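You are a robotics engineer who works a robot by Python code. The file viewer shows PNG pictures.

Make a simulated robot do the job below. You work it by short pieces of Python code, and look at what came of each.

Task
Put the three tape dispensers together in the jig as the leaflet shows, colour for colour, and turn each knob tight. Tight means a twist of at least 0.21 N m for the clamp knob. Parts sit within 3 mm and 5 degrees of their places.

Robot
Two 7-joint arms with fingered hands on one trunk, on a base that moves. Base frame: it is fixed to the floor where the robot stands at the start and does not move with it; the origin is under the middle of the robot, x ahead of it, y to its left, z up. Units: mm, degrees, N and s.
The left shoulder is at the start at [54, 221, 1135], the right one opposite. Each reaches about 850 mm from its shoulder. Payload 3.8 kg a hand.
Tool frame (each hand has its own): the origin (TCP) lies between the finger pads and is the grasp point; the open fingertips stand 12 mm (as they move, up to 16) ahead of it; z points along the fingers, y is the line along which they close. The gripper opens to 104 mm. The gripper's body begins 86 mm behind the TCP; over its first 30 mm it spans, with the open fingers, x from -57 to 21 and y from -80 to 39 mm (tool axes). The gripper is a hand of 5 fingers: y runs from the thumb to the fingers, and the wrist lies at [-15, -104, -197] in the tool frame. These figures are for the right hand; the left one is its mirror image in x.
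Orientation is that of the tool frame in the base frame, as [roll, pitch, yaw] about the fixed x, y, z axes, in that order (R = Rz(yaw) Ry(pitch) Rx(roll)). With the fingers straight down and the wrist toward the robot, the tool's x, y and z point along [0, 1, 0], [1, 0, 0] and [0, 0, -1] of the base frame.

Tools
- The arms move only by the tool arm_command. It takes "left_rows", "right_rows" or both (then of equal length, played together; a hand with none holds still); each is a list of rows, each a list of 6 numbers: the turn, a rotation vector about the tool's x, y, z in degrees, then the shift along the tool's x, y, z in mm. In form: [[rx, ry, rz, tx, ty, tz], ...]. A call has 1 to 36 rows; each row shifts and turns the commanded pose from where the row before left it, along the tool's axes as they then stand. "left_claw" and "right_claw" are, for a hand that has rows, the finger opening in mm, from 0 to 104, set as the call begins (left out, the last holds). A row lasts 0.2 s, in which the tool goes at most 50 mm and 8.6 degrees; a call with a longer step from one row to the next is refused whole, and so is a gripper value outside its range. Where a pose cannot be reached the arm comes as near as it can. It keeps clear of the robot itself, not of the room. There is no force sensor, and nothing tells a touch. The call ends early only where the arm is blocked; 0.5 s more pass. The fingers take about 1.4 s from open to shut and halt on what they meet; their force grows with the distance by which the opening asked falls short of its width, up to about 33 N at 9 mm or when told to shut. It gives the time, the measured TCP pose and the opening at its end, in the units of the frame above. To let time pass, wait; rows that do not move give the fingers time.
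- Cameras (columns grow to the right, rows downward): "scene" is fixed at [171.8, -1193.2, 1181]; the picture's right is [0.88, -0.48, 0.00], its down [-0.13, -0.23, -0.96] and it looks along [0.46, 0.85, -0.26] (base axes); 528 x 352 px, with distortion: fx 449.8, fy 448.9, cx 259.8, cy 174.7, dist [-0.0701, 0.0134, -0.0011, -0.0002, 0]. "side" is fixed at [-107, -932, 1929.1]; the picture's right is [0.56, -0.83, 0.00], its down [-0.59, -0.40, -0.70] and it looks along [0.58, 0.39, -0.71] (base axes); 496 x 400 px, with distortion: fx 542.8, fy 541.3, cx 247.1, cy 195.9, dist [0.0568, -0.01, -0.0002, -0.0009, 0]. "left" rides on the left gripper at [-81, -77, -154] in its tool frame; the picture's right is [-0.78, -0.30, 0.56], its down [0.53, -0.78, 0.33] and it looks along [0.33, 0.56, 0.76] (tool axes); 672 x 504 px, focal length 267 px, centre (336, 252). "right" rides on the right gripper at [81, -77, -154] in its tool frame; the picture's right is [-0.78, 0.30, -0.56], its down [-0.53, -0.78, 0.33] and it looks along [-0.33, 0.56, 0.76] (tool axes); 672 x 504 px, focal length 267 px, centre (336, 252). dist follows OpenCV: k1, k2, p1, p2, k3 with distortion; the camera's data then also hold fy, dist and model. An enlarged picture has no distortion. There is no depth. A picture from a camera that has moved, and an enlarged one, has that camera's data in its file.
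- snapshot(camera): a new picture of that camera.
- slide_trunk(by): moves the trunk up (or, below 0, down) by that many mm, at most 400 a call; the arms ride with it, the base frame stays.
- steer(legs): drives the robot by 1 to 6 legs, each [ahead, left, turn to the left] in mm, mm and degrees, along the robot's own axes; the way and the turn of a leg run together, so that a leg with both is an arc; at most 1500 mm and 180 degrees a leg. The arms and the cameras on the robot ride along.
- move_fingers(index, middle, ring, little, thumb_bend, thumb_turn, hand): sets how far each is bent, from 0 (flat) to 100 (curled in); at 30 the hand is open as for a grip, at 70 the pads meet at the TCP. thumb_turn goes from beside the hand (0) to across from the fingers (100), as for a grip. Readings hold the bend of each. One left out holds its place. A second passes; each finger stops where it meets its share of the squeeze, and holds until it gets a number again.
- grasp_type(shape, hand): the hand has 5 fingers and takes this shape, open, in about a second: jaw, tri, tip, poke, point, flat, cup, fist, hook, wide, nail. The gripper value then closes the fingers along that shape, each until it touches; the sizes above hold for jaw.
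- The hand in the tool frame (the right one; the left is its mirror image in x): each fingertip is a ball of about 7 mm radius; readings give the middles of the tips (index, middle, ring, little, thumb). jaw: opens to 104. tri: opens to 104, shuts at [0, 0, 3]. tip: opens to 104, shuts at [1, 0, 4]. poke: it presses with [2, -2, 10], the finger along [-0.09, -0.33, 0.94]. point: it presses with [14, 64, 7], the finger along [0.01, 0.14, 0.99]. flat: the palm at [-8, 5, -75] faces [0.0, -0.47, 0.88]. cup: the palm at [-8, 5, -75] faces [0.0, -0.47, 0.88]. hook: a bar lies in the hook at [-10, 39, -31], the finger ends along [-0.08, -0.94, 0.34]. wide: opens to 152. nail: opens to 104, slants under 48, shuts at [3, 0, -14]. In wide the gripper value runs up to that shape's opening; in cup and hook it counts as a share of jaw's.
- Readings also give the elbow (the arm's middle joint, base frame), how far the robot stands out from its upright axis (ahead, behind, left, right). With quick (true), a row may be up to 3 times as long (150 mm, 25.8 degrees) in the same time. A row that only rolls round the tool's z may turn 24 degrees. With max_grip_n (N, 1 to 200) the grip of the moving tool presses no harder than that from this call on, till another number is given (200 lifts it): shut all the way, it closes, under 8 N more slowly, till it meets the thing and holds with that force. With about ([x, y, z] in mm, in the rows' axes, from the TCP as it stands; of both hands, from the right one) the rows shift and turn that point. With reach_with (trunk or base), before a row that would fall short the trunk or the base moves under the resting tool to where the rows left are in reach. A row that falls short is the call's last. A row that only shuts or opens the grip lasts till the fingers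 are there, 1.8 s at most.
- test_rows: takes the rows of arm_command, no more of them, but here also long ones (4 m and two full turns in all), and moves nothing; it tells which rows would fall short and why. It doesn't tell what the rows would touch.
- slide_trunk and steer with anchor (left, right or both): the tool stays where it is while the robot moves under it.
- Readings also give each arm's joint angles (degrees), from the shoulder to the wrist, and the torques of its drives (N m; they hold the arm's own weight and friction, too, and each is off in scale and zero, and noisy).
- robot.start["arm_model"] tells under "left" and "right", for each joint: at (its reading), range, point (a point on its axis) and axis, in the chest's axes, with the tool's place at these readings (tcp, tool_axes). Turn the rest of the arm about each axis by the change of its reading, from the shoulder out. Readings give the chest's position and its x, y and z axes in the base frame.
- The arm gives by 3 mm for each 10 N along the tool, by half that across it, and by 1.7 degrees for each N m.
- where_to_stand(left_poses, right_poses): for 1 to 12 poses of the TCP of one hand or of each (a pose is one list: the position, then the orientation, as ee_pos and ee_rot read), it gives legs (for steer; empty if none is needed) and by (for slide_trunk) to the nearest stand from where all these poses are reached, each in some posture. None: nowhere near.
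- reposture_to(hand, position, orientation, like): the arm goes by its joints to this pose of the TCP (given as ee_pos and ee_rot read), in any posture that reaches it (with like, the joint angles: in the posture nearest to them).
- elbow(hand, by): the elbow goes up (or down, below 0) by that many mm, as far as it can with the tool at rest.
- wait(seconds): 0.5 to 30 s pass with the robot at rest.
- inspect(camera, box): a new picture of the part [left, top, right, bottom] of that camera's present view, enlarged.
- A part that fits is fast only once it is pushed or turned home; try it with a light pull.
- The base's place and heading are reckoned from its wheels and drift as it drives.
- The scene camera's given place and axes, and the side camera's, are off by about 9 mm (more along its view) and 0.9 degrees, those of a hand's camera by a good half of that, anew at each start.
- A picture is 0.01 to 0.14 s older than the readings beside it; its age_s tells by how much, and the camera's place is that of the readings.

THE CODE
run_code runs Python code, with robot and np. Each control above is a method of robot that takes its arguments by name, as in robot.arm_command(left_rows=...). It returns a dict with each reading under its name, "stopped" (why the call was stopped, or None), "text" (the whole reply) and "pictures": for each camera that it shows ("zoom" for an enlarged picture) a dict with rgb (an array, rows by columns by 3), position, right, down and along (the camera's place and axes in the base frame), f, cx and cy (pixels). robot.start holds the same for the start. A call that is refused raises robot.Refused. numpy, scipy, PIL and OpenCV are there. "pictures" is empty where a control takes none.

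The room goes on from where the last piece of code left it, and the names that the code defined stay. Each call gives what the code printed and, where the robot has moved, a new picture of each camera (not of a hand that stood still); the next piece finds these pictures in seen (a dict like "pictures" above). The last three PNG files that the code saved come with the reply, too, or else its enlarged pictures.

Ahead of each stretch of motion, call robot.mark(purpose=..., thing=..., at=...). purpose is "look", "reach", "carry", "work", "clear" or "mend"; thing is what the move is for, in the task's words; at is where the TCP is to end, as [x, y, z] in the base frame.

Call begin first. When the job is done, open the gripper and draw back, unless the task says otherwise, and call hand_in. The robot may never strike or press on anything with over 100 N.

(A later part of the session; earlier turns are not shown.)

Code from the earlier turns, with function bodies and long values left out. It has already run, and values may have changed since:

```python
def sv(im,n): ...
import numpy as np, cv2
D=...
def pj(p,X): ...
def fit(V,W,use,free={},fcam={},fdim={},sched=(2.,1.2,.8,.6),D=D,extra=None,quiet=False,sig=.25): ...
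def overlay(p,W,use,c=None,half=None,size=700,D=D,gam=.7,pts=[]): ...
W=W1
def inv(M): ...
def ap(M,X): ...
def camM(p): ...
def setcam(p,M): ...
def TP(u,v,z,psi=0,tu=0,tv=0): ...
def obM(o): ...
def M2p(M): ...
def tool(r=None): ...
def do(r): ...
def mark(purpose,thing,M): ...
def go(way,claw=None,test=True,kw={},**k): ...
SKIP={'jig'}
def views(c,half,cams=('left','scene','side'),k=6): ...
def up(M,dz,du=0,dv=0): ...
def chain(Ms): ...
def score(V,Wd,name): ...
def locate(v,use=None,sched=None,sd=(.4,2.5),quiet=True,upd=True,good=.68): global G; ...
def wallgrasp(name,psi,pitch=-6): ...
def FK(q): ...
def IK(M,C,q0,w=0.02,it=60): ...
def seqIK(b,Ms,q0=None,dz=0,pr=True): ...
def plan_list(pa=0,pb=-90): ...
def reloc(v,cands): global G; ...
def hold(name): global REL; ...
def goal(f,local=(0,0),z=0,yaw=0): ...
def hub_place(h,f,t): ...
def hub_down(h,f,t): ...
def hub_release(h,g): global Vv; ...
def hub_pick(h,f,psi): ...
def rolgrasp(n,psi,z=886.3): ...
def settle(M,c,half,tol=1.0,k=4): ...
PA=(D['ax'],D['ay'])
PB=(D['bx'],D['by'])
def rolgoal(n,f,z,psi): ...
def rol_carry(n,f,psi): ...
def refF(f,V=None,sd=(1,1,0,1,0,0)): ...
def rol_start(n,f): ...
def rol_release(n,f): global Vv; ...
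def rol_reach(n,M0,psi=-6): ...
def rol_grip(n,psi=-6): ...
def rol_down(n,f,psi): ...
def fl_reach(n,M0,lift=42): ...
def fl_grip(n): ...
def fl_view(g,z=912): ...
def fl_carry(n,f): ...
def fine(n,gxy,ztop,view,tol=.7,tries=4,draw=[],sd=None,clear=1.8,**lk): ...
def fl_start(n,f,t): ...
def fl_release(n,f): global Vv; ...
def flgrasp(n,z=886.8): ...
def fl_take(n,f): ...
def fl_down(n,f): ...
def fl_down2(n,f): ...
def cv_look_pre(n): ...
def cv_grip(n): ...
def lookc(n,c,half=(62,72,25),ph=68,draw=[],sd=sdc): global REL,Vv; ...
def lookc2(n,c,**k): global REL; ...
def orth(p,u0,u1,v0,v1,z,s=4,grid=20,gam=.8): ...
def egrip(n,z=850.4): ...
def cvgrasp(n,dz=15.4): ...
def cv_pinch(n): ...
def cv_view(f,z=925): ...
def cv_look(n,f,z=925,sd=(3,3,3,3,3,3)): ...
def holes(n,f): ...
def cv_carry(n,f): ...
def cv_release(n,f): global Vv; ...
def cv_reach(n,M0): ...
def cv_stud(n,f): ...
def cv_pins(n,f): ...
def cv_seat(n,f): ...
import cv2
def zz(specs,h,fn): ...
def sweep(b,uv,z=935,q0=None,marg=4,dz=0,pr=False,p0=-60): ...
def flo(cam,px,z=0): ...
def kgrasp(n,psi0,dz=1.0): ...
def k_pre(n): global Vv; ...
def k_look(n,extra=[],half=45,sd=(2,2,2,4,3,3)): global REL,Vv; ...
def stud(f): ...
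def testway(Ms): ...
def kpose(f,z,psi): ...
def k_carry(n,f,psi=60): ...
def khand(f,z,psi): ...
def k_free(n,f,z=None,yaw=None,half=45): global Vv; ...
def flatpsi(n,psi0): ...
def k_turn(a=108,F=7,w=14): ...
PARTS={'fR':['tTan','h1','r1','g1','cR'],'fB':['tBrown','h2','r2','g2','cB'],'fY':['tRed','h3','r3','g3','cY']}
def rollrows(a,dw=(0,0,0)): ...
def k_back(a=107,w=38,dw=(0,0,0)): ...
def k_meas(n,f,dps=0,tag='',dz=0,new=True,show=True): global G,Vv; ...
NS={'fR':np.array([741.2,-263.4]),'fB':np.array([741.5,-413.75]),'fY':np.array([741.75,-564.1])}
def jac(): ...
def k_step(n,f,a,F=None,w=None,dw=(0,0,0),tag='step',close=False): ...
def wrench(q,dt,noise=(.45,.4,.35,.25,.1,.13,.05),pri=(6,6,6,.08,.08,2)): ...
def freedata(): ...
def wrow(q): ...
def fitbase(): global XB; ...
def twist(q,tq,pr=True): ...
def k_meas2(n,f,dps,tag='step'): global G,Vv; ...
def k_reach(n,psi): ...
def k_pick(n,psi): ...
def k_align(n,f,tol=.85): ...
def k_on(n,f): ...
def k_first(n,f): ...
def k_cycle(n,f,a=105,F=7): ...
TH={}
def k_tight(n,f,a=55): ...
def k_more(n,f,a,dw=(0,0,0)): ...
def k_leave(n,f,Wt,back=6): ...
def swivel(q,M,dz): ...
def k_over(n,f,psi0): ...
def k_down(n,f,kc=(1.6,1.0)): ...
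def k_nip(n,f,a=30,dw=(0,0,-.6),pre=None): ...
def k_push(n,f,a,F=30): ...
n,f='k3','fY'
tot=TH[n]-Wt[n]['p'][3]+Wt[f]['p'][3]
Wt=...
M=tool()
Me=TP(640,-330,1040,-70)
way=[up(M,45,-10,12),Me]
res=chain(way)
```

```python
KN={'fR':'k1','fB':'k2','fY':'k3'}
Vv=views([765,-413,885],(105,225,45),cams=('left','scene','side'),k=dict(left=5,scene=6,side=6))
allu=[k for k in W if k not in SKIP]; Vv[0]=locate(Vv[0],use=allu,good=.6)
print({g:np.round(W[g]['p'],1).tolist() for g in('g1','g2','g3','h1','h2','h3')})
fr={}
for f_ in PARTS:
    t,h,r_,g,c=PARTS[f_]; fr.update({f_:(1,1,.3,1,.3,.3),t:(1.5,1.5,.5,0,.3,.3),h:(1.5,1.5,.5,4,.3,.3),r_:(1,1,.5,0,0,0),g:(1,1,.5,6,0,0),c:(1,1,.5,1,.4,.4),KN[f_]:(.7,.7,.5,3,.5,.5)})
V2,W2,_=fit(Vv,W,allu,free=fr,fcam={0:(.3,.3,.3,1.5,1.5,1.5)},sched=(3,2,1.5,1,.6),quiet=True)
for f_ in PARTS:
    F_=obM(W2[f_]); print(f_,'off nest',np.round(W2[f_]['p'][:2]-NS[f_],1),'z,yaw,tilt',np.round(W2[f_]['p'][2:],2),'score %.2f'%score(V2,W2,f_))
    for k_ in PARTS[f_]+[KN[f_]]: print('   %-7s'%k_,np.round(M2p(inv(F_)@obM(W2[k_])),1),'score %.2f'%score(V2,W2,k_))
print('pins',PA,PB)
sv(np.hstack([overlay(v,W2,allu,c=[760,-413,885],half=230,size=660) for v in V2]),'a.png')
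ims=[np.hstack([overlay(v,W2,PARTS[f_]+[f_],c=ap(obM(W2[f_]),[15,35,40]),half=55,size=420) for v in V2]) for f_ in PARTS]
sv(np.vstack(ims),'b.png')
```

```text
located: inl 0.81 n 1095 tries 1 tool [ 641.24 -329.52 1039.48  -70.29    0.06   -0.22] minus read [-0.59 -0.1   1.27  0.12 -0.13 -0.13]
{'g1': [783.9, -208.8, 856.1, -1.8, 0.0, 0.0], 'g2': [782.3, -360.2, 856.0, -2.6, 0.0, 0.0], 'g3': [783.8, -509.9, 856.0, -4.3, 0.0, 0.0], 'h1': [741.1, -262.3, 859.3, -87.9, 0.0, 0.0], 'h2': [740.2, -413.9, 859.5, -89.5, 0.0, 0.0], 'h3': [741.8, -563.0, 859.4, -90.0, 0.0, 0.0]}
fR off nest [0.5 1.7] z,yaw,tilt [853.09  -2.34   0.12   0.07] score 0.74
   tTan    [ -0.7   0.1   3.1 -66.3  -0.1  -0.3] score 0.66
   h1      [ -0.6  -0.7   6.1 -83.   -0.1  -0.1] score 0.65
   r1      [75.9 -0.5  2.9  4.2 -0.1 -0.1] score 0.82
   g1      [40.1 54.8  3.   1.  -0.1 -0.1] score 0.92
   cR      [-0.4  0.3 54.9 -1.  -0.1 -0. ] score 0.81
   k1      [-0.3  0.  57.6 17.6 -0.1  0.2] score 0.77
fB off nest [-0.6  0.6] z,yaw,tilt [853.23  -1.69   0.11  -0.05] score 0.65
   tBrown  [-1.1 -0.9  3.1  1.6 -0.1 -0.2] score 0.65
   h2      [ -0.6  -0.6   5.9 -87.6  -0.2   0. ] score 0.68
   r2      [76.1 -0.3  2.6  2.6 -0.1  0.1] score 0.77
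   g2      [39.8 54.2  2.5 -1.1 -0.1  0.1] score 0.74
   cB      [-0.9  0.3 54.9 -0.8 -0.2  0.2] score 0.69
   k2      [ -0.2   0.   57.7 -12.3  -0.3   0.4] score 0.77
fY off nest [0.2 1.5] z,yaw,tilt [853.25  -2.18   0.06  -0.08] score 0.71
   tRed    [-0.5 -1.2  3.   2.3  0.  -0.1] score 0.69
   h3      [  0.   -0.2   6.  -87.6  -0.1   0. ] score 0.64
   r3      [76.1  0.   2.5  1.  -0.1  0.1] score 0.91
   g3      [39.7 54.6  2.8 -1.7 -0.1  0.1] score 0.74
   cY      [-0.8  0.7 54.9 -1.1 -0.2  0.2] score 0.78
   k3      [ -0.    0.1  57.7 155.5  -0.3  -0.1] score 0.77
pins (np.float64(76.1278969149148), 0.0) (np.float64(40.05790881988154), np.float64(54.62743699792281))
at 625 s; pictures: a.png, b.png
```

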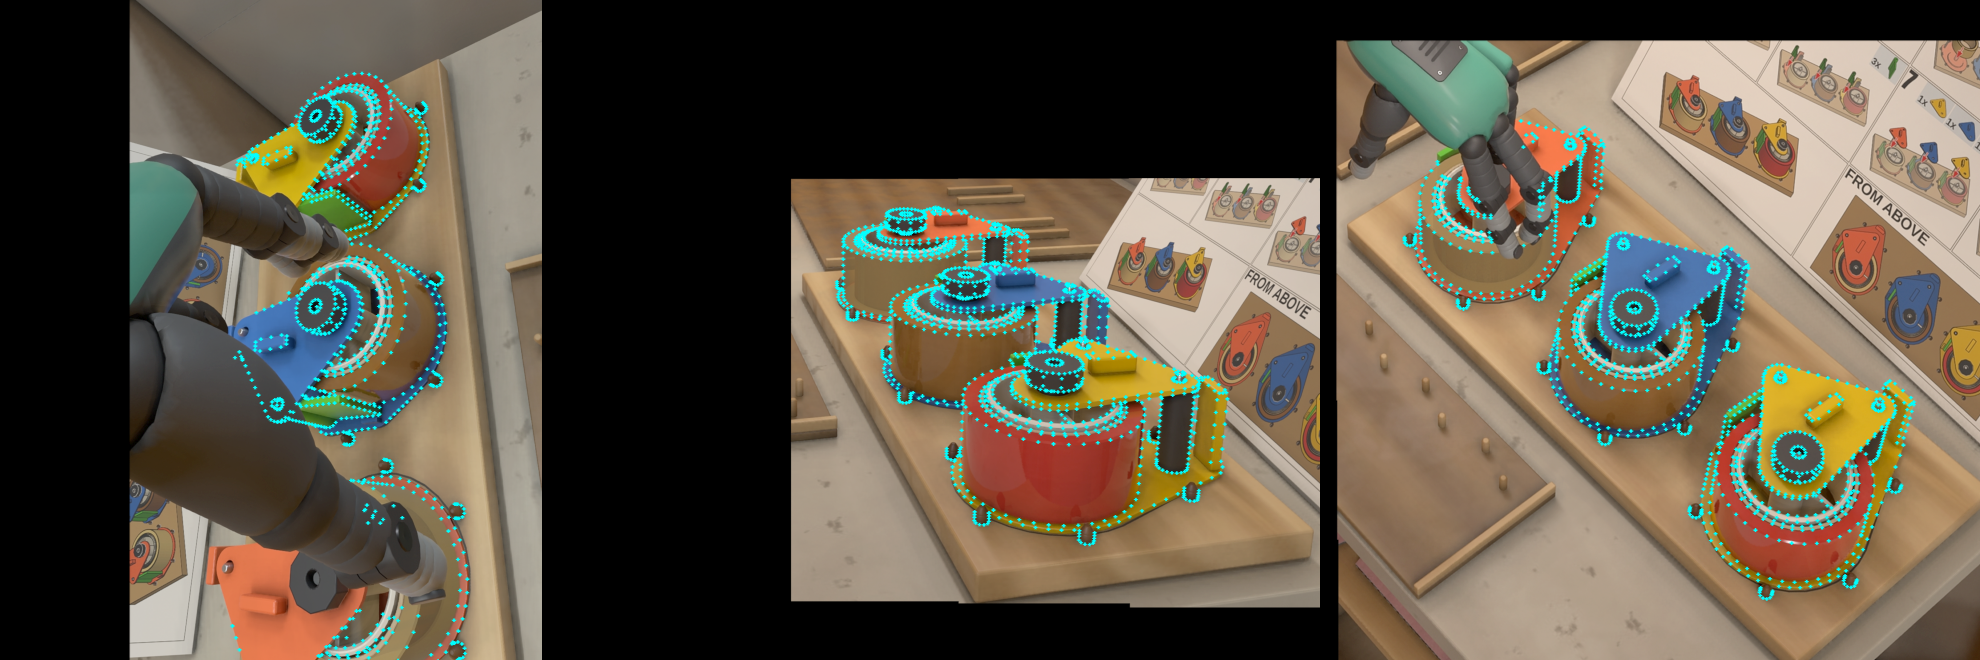

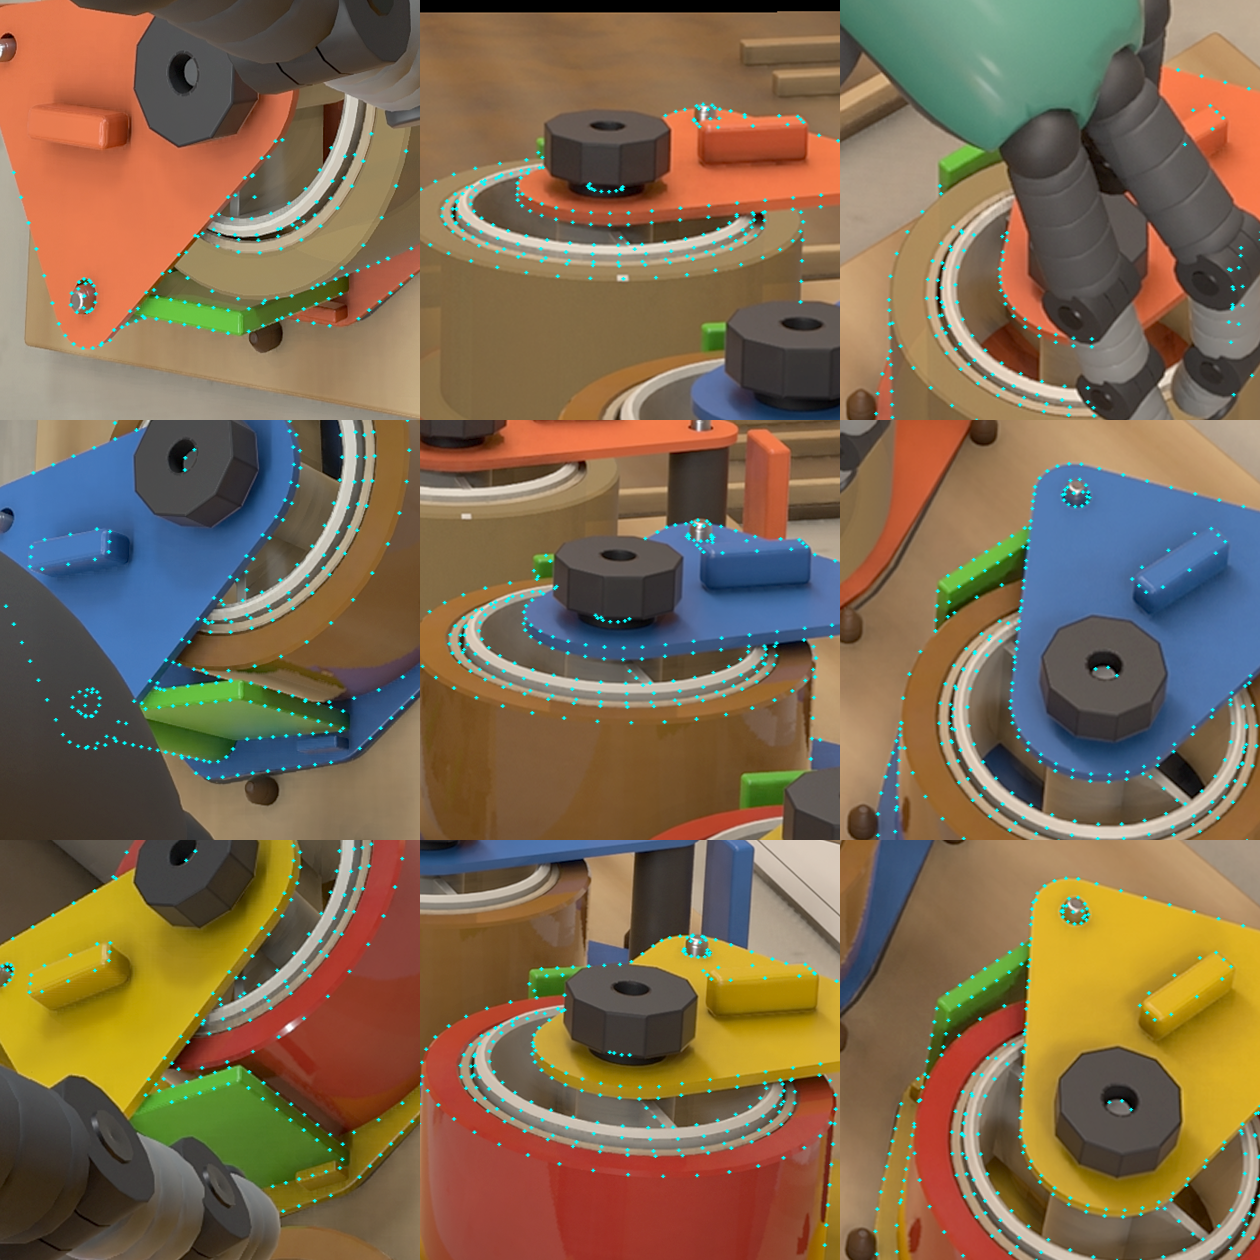

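```python
W.update(W2)
ims=[]
for f_ in PARTS:
    c=W[f_]['p'][:2]; h=PARTS[f_][1]; zt=W[h]['p'][2]+D['hub_h']
    Vs=views([c[0],c[1],900],(45,45,15),cams=('left','scene','side'),k=6); Vs[0]=setcam(Vs[0],camM(V2[0]))
    row=[]
    for v in Vs:
        N=400; g=np.linspace(-42,42,N); Fm=obM(W[f_]); gx,gy=np.meshgrid(-g,-g,indexing='ij')
        X=ap(Fm,np.c_[gx.ravel(),gy.ravel(),np.zeros(N*N)]); X[:,2]=zt; uv=pj(v,X).astype(np.float32).reshape(N,N,2)
        im=cv2.remap(np.asarray(v['rgb'],np.uint8),uv[...,0],uv[...,1],cv2.INTER_CUBIC).copy()
        for a,col in((-90,(0,255,255)),(-85,(255,255,0)),(90,(0,255,255)),(95,(255,255,0))):
            for rr in(35,38,41):
                x_,y_=rr*np.cos(np.radians(a)),rr*np.sin(np.radians(a)); cv2.circle(im,(int((42-y_)/84*N),int((42-x_)/84*N)),1,col,-1)
        row.append(im)
    ims.append(np.hstack(row))
sv(np.vstack(ims),'a.png')
zz([('left',[215,330,275,420]),('side',[368,228,442,300]),('scene',[405,210,485,290])],560,'k2.png')
```

```text
at 625 s; pictures: a.png
```

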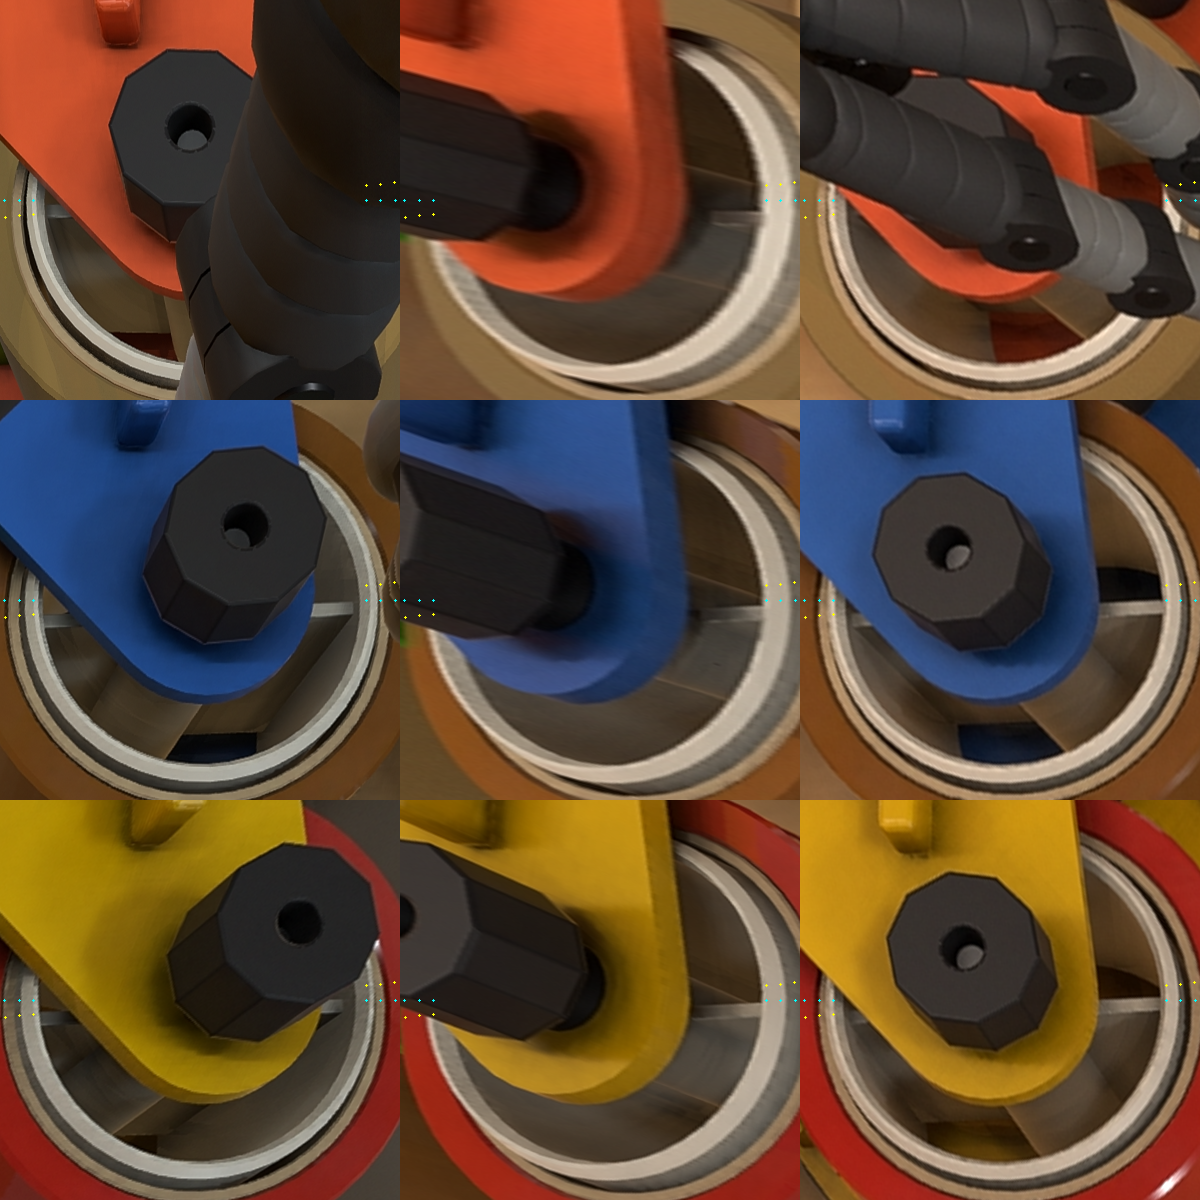

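```python
ims=[]
for f_ in PARTS:
    c=W[f_]['p'][:2]; h=PARTS[f_][1]; zt=W[h]['p'][2]+D['hub_h']-D['rib']
    Vs=views([c[0],c[1],900],(45,45,15),cams=('left','scene','side'),k=6); Vs[0]=setcam(Vs[0],camM(V2[0]))
    row=[]
    for v in Vs:
        N=400; g=np.linspace(-42,42,N); Fm=obM(W[f_]); gx,gy=np.meshgrid(-g,-g,indexing='ij'); o=M2p(inv(Fm)@obM(W[h]))
        X=ap(Fm,np.c_[gx.ravel()+o[0],gy.ravel()+o[1],np.zeros(N*N)]); X[:,2]=zt; uv=pj(v,X).astype(np.float32).reshape(N,N,2)
        im=cv2.remap(np.asarray(v['rgb'],np.uint8),uv[...,0],uv[...,1],cv2.INTER_CUBIC).copy()
        for a,col in((-90,(0,255,255)),(-85,(255,255,0)),(-95,(255,255,0)),(90,(0,255,255)),(95,(255,255,0)),(85,(255,255,0))):
            for rr in(16,22,28,34):
                x_,y_=rr*np.cos(np.radians(a)),rr*np.sin(np.radians(a)); cv2.circle(im,(int((42-y_)/84*N),int((42-x_)/84*N)),1,col,-1)
        row.append(im[110:290])
    ims.append(np.hstack(row))
sv(cv2.resize(np.vstack(ims),None,fx=1.5,fy=1.5,interpolation=cv2.INTER_CUBIC),'a.png')
zz([('side',[368,228,442,300]),('scene',[405,210,485,290])],700,'k2.png')
```

```text
at 625 s; pictures: a.png, k2.png
```

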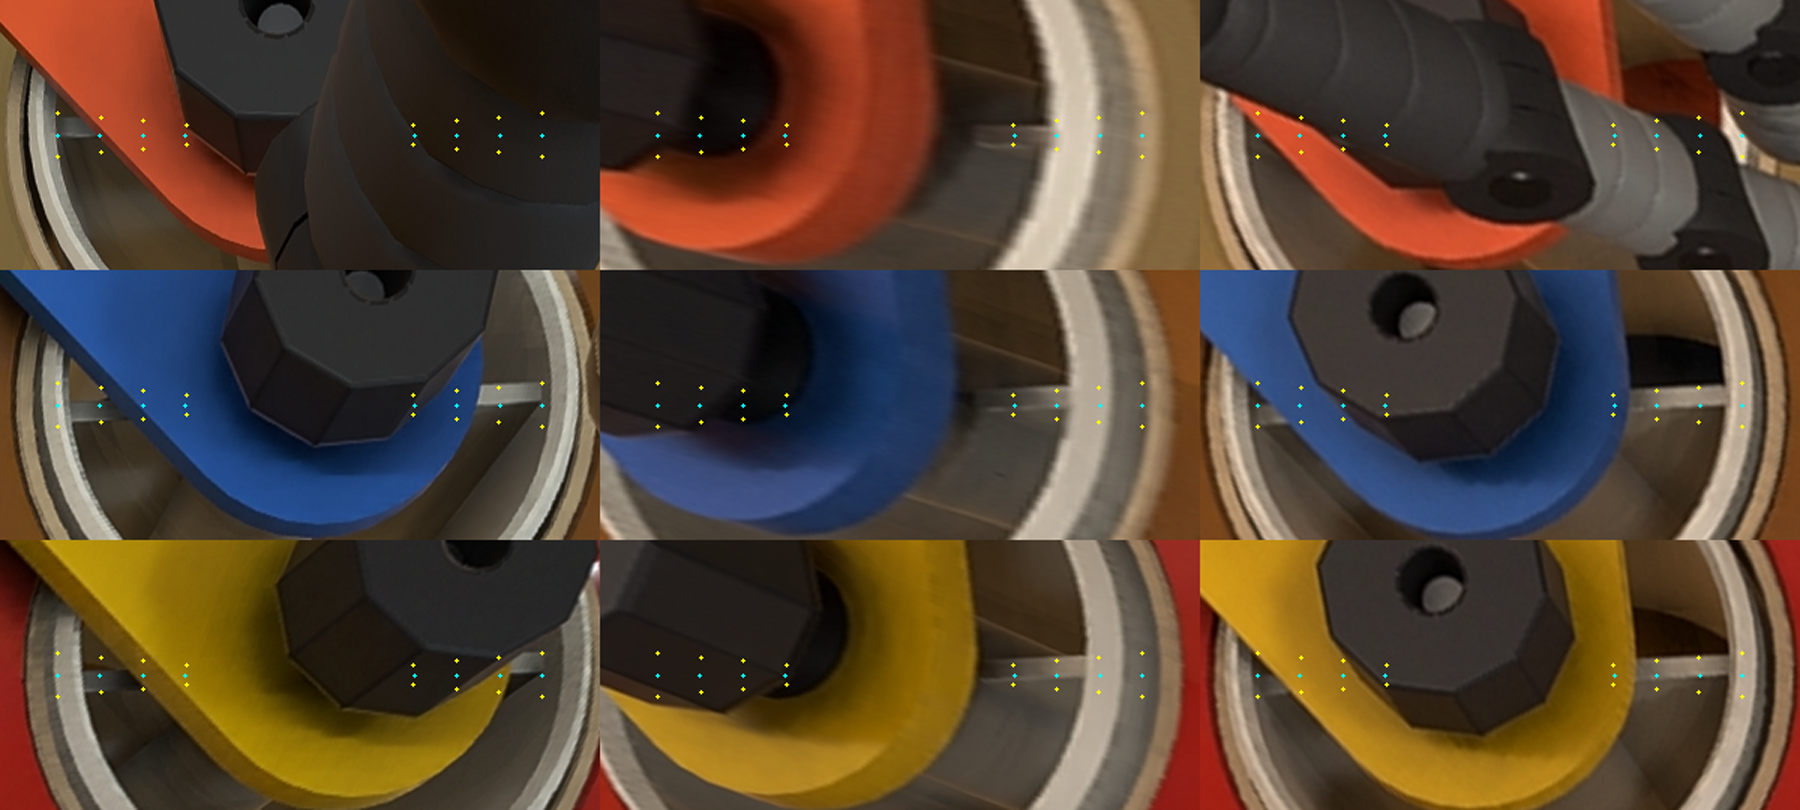

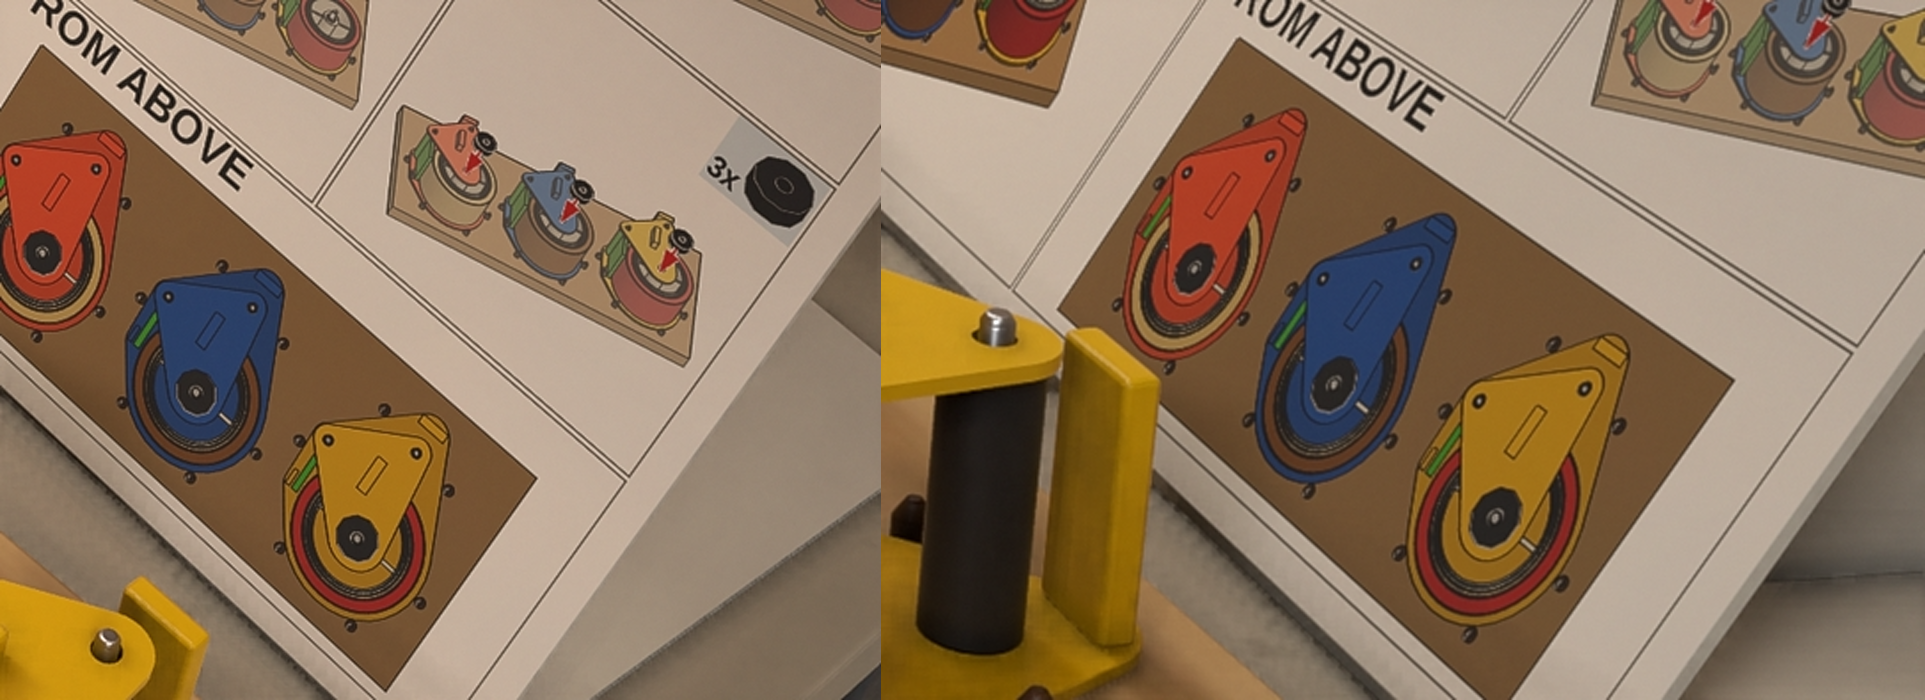

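Request:
hand_in()

```text
Handed in.
```

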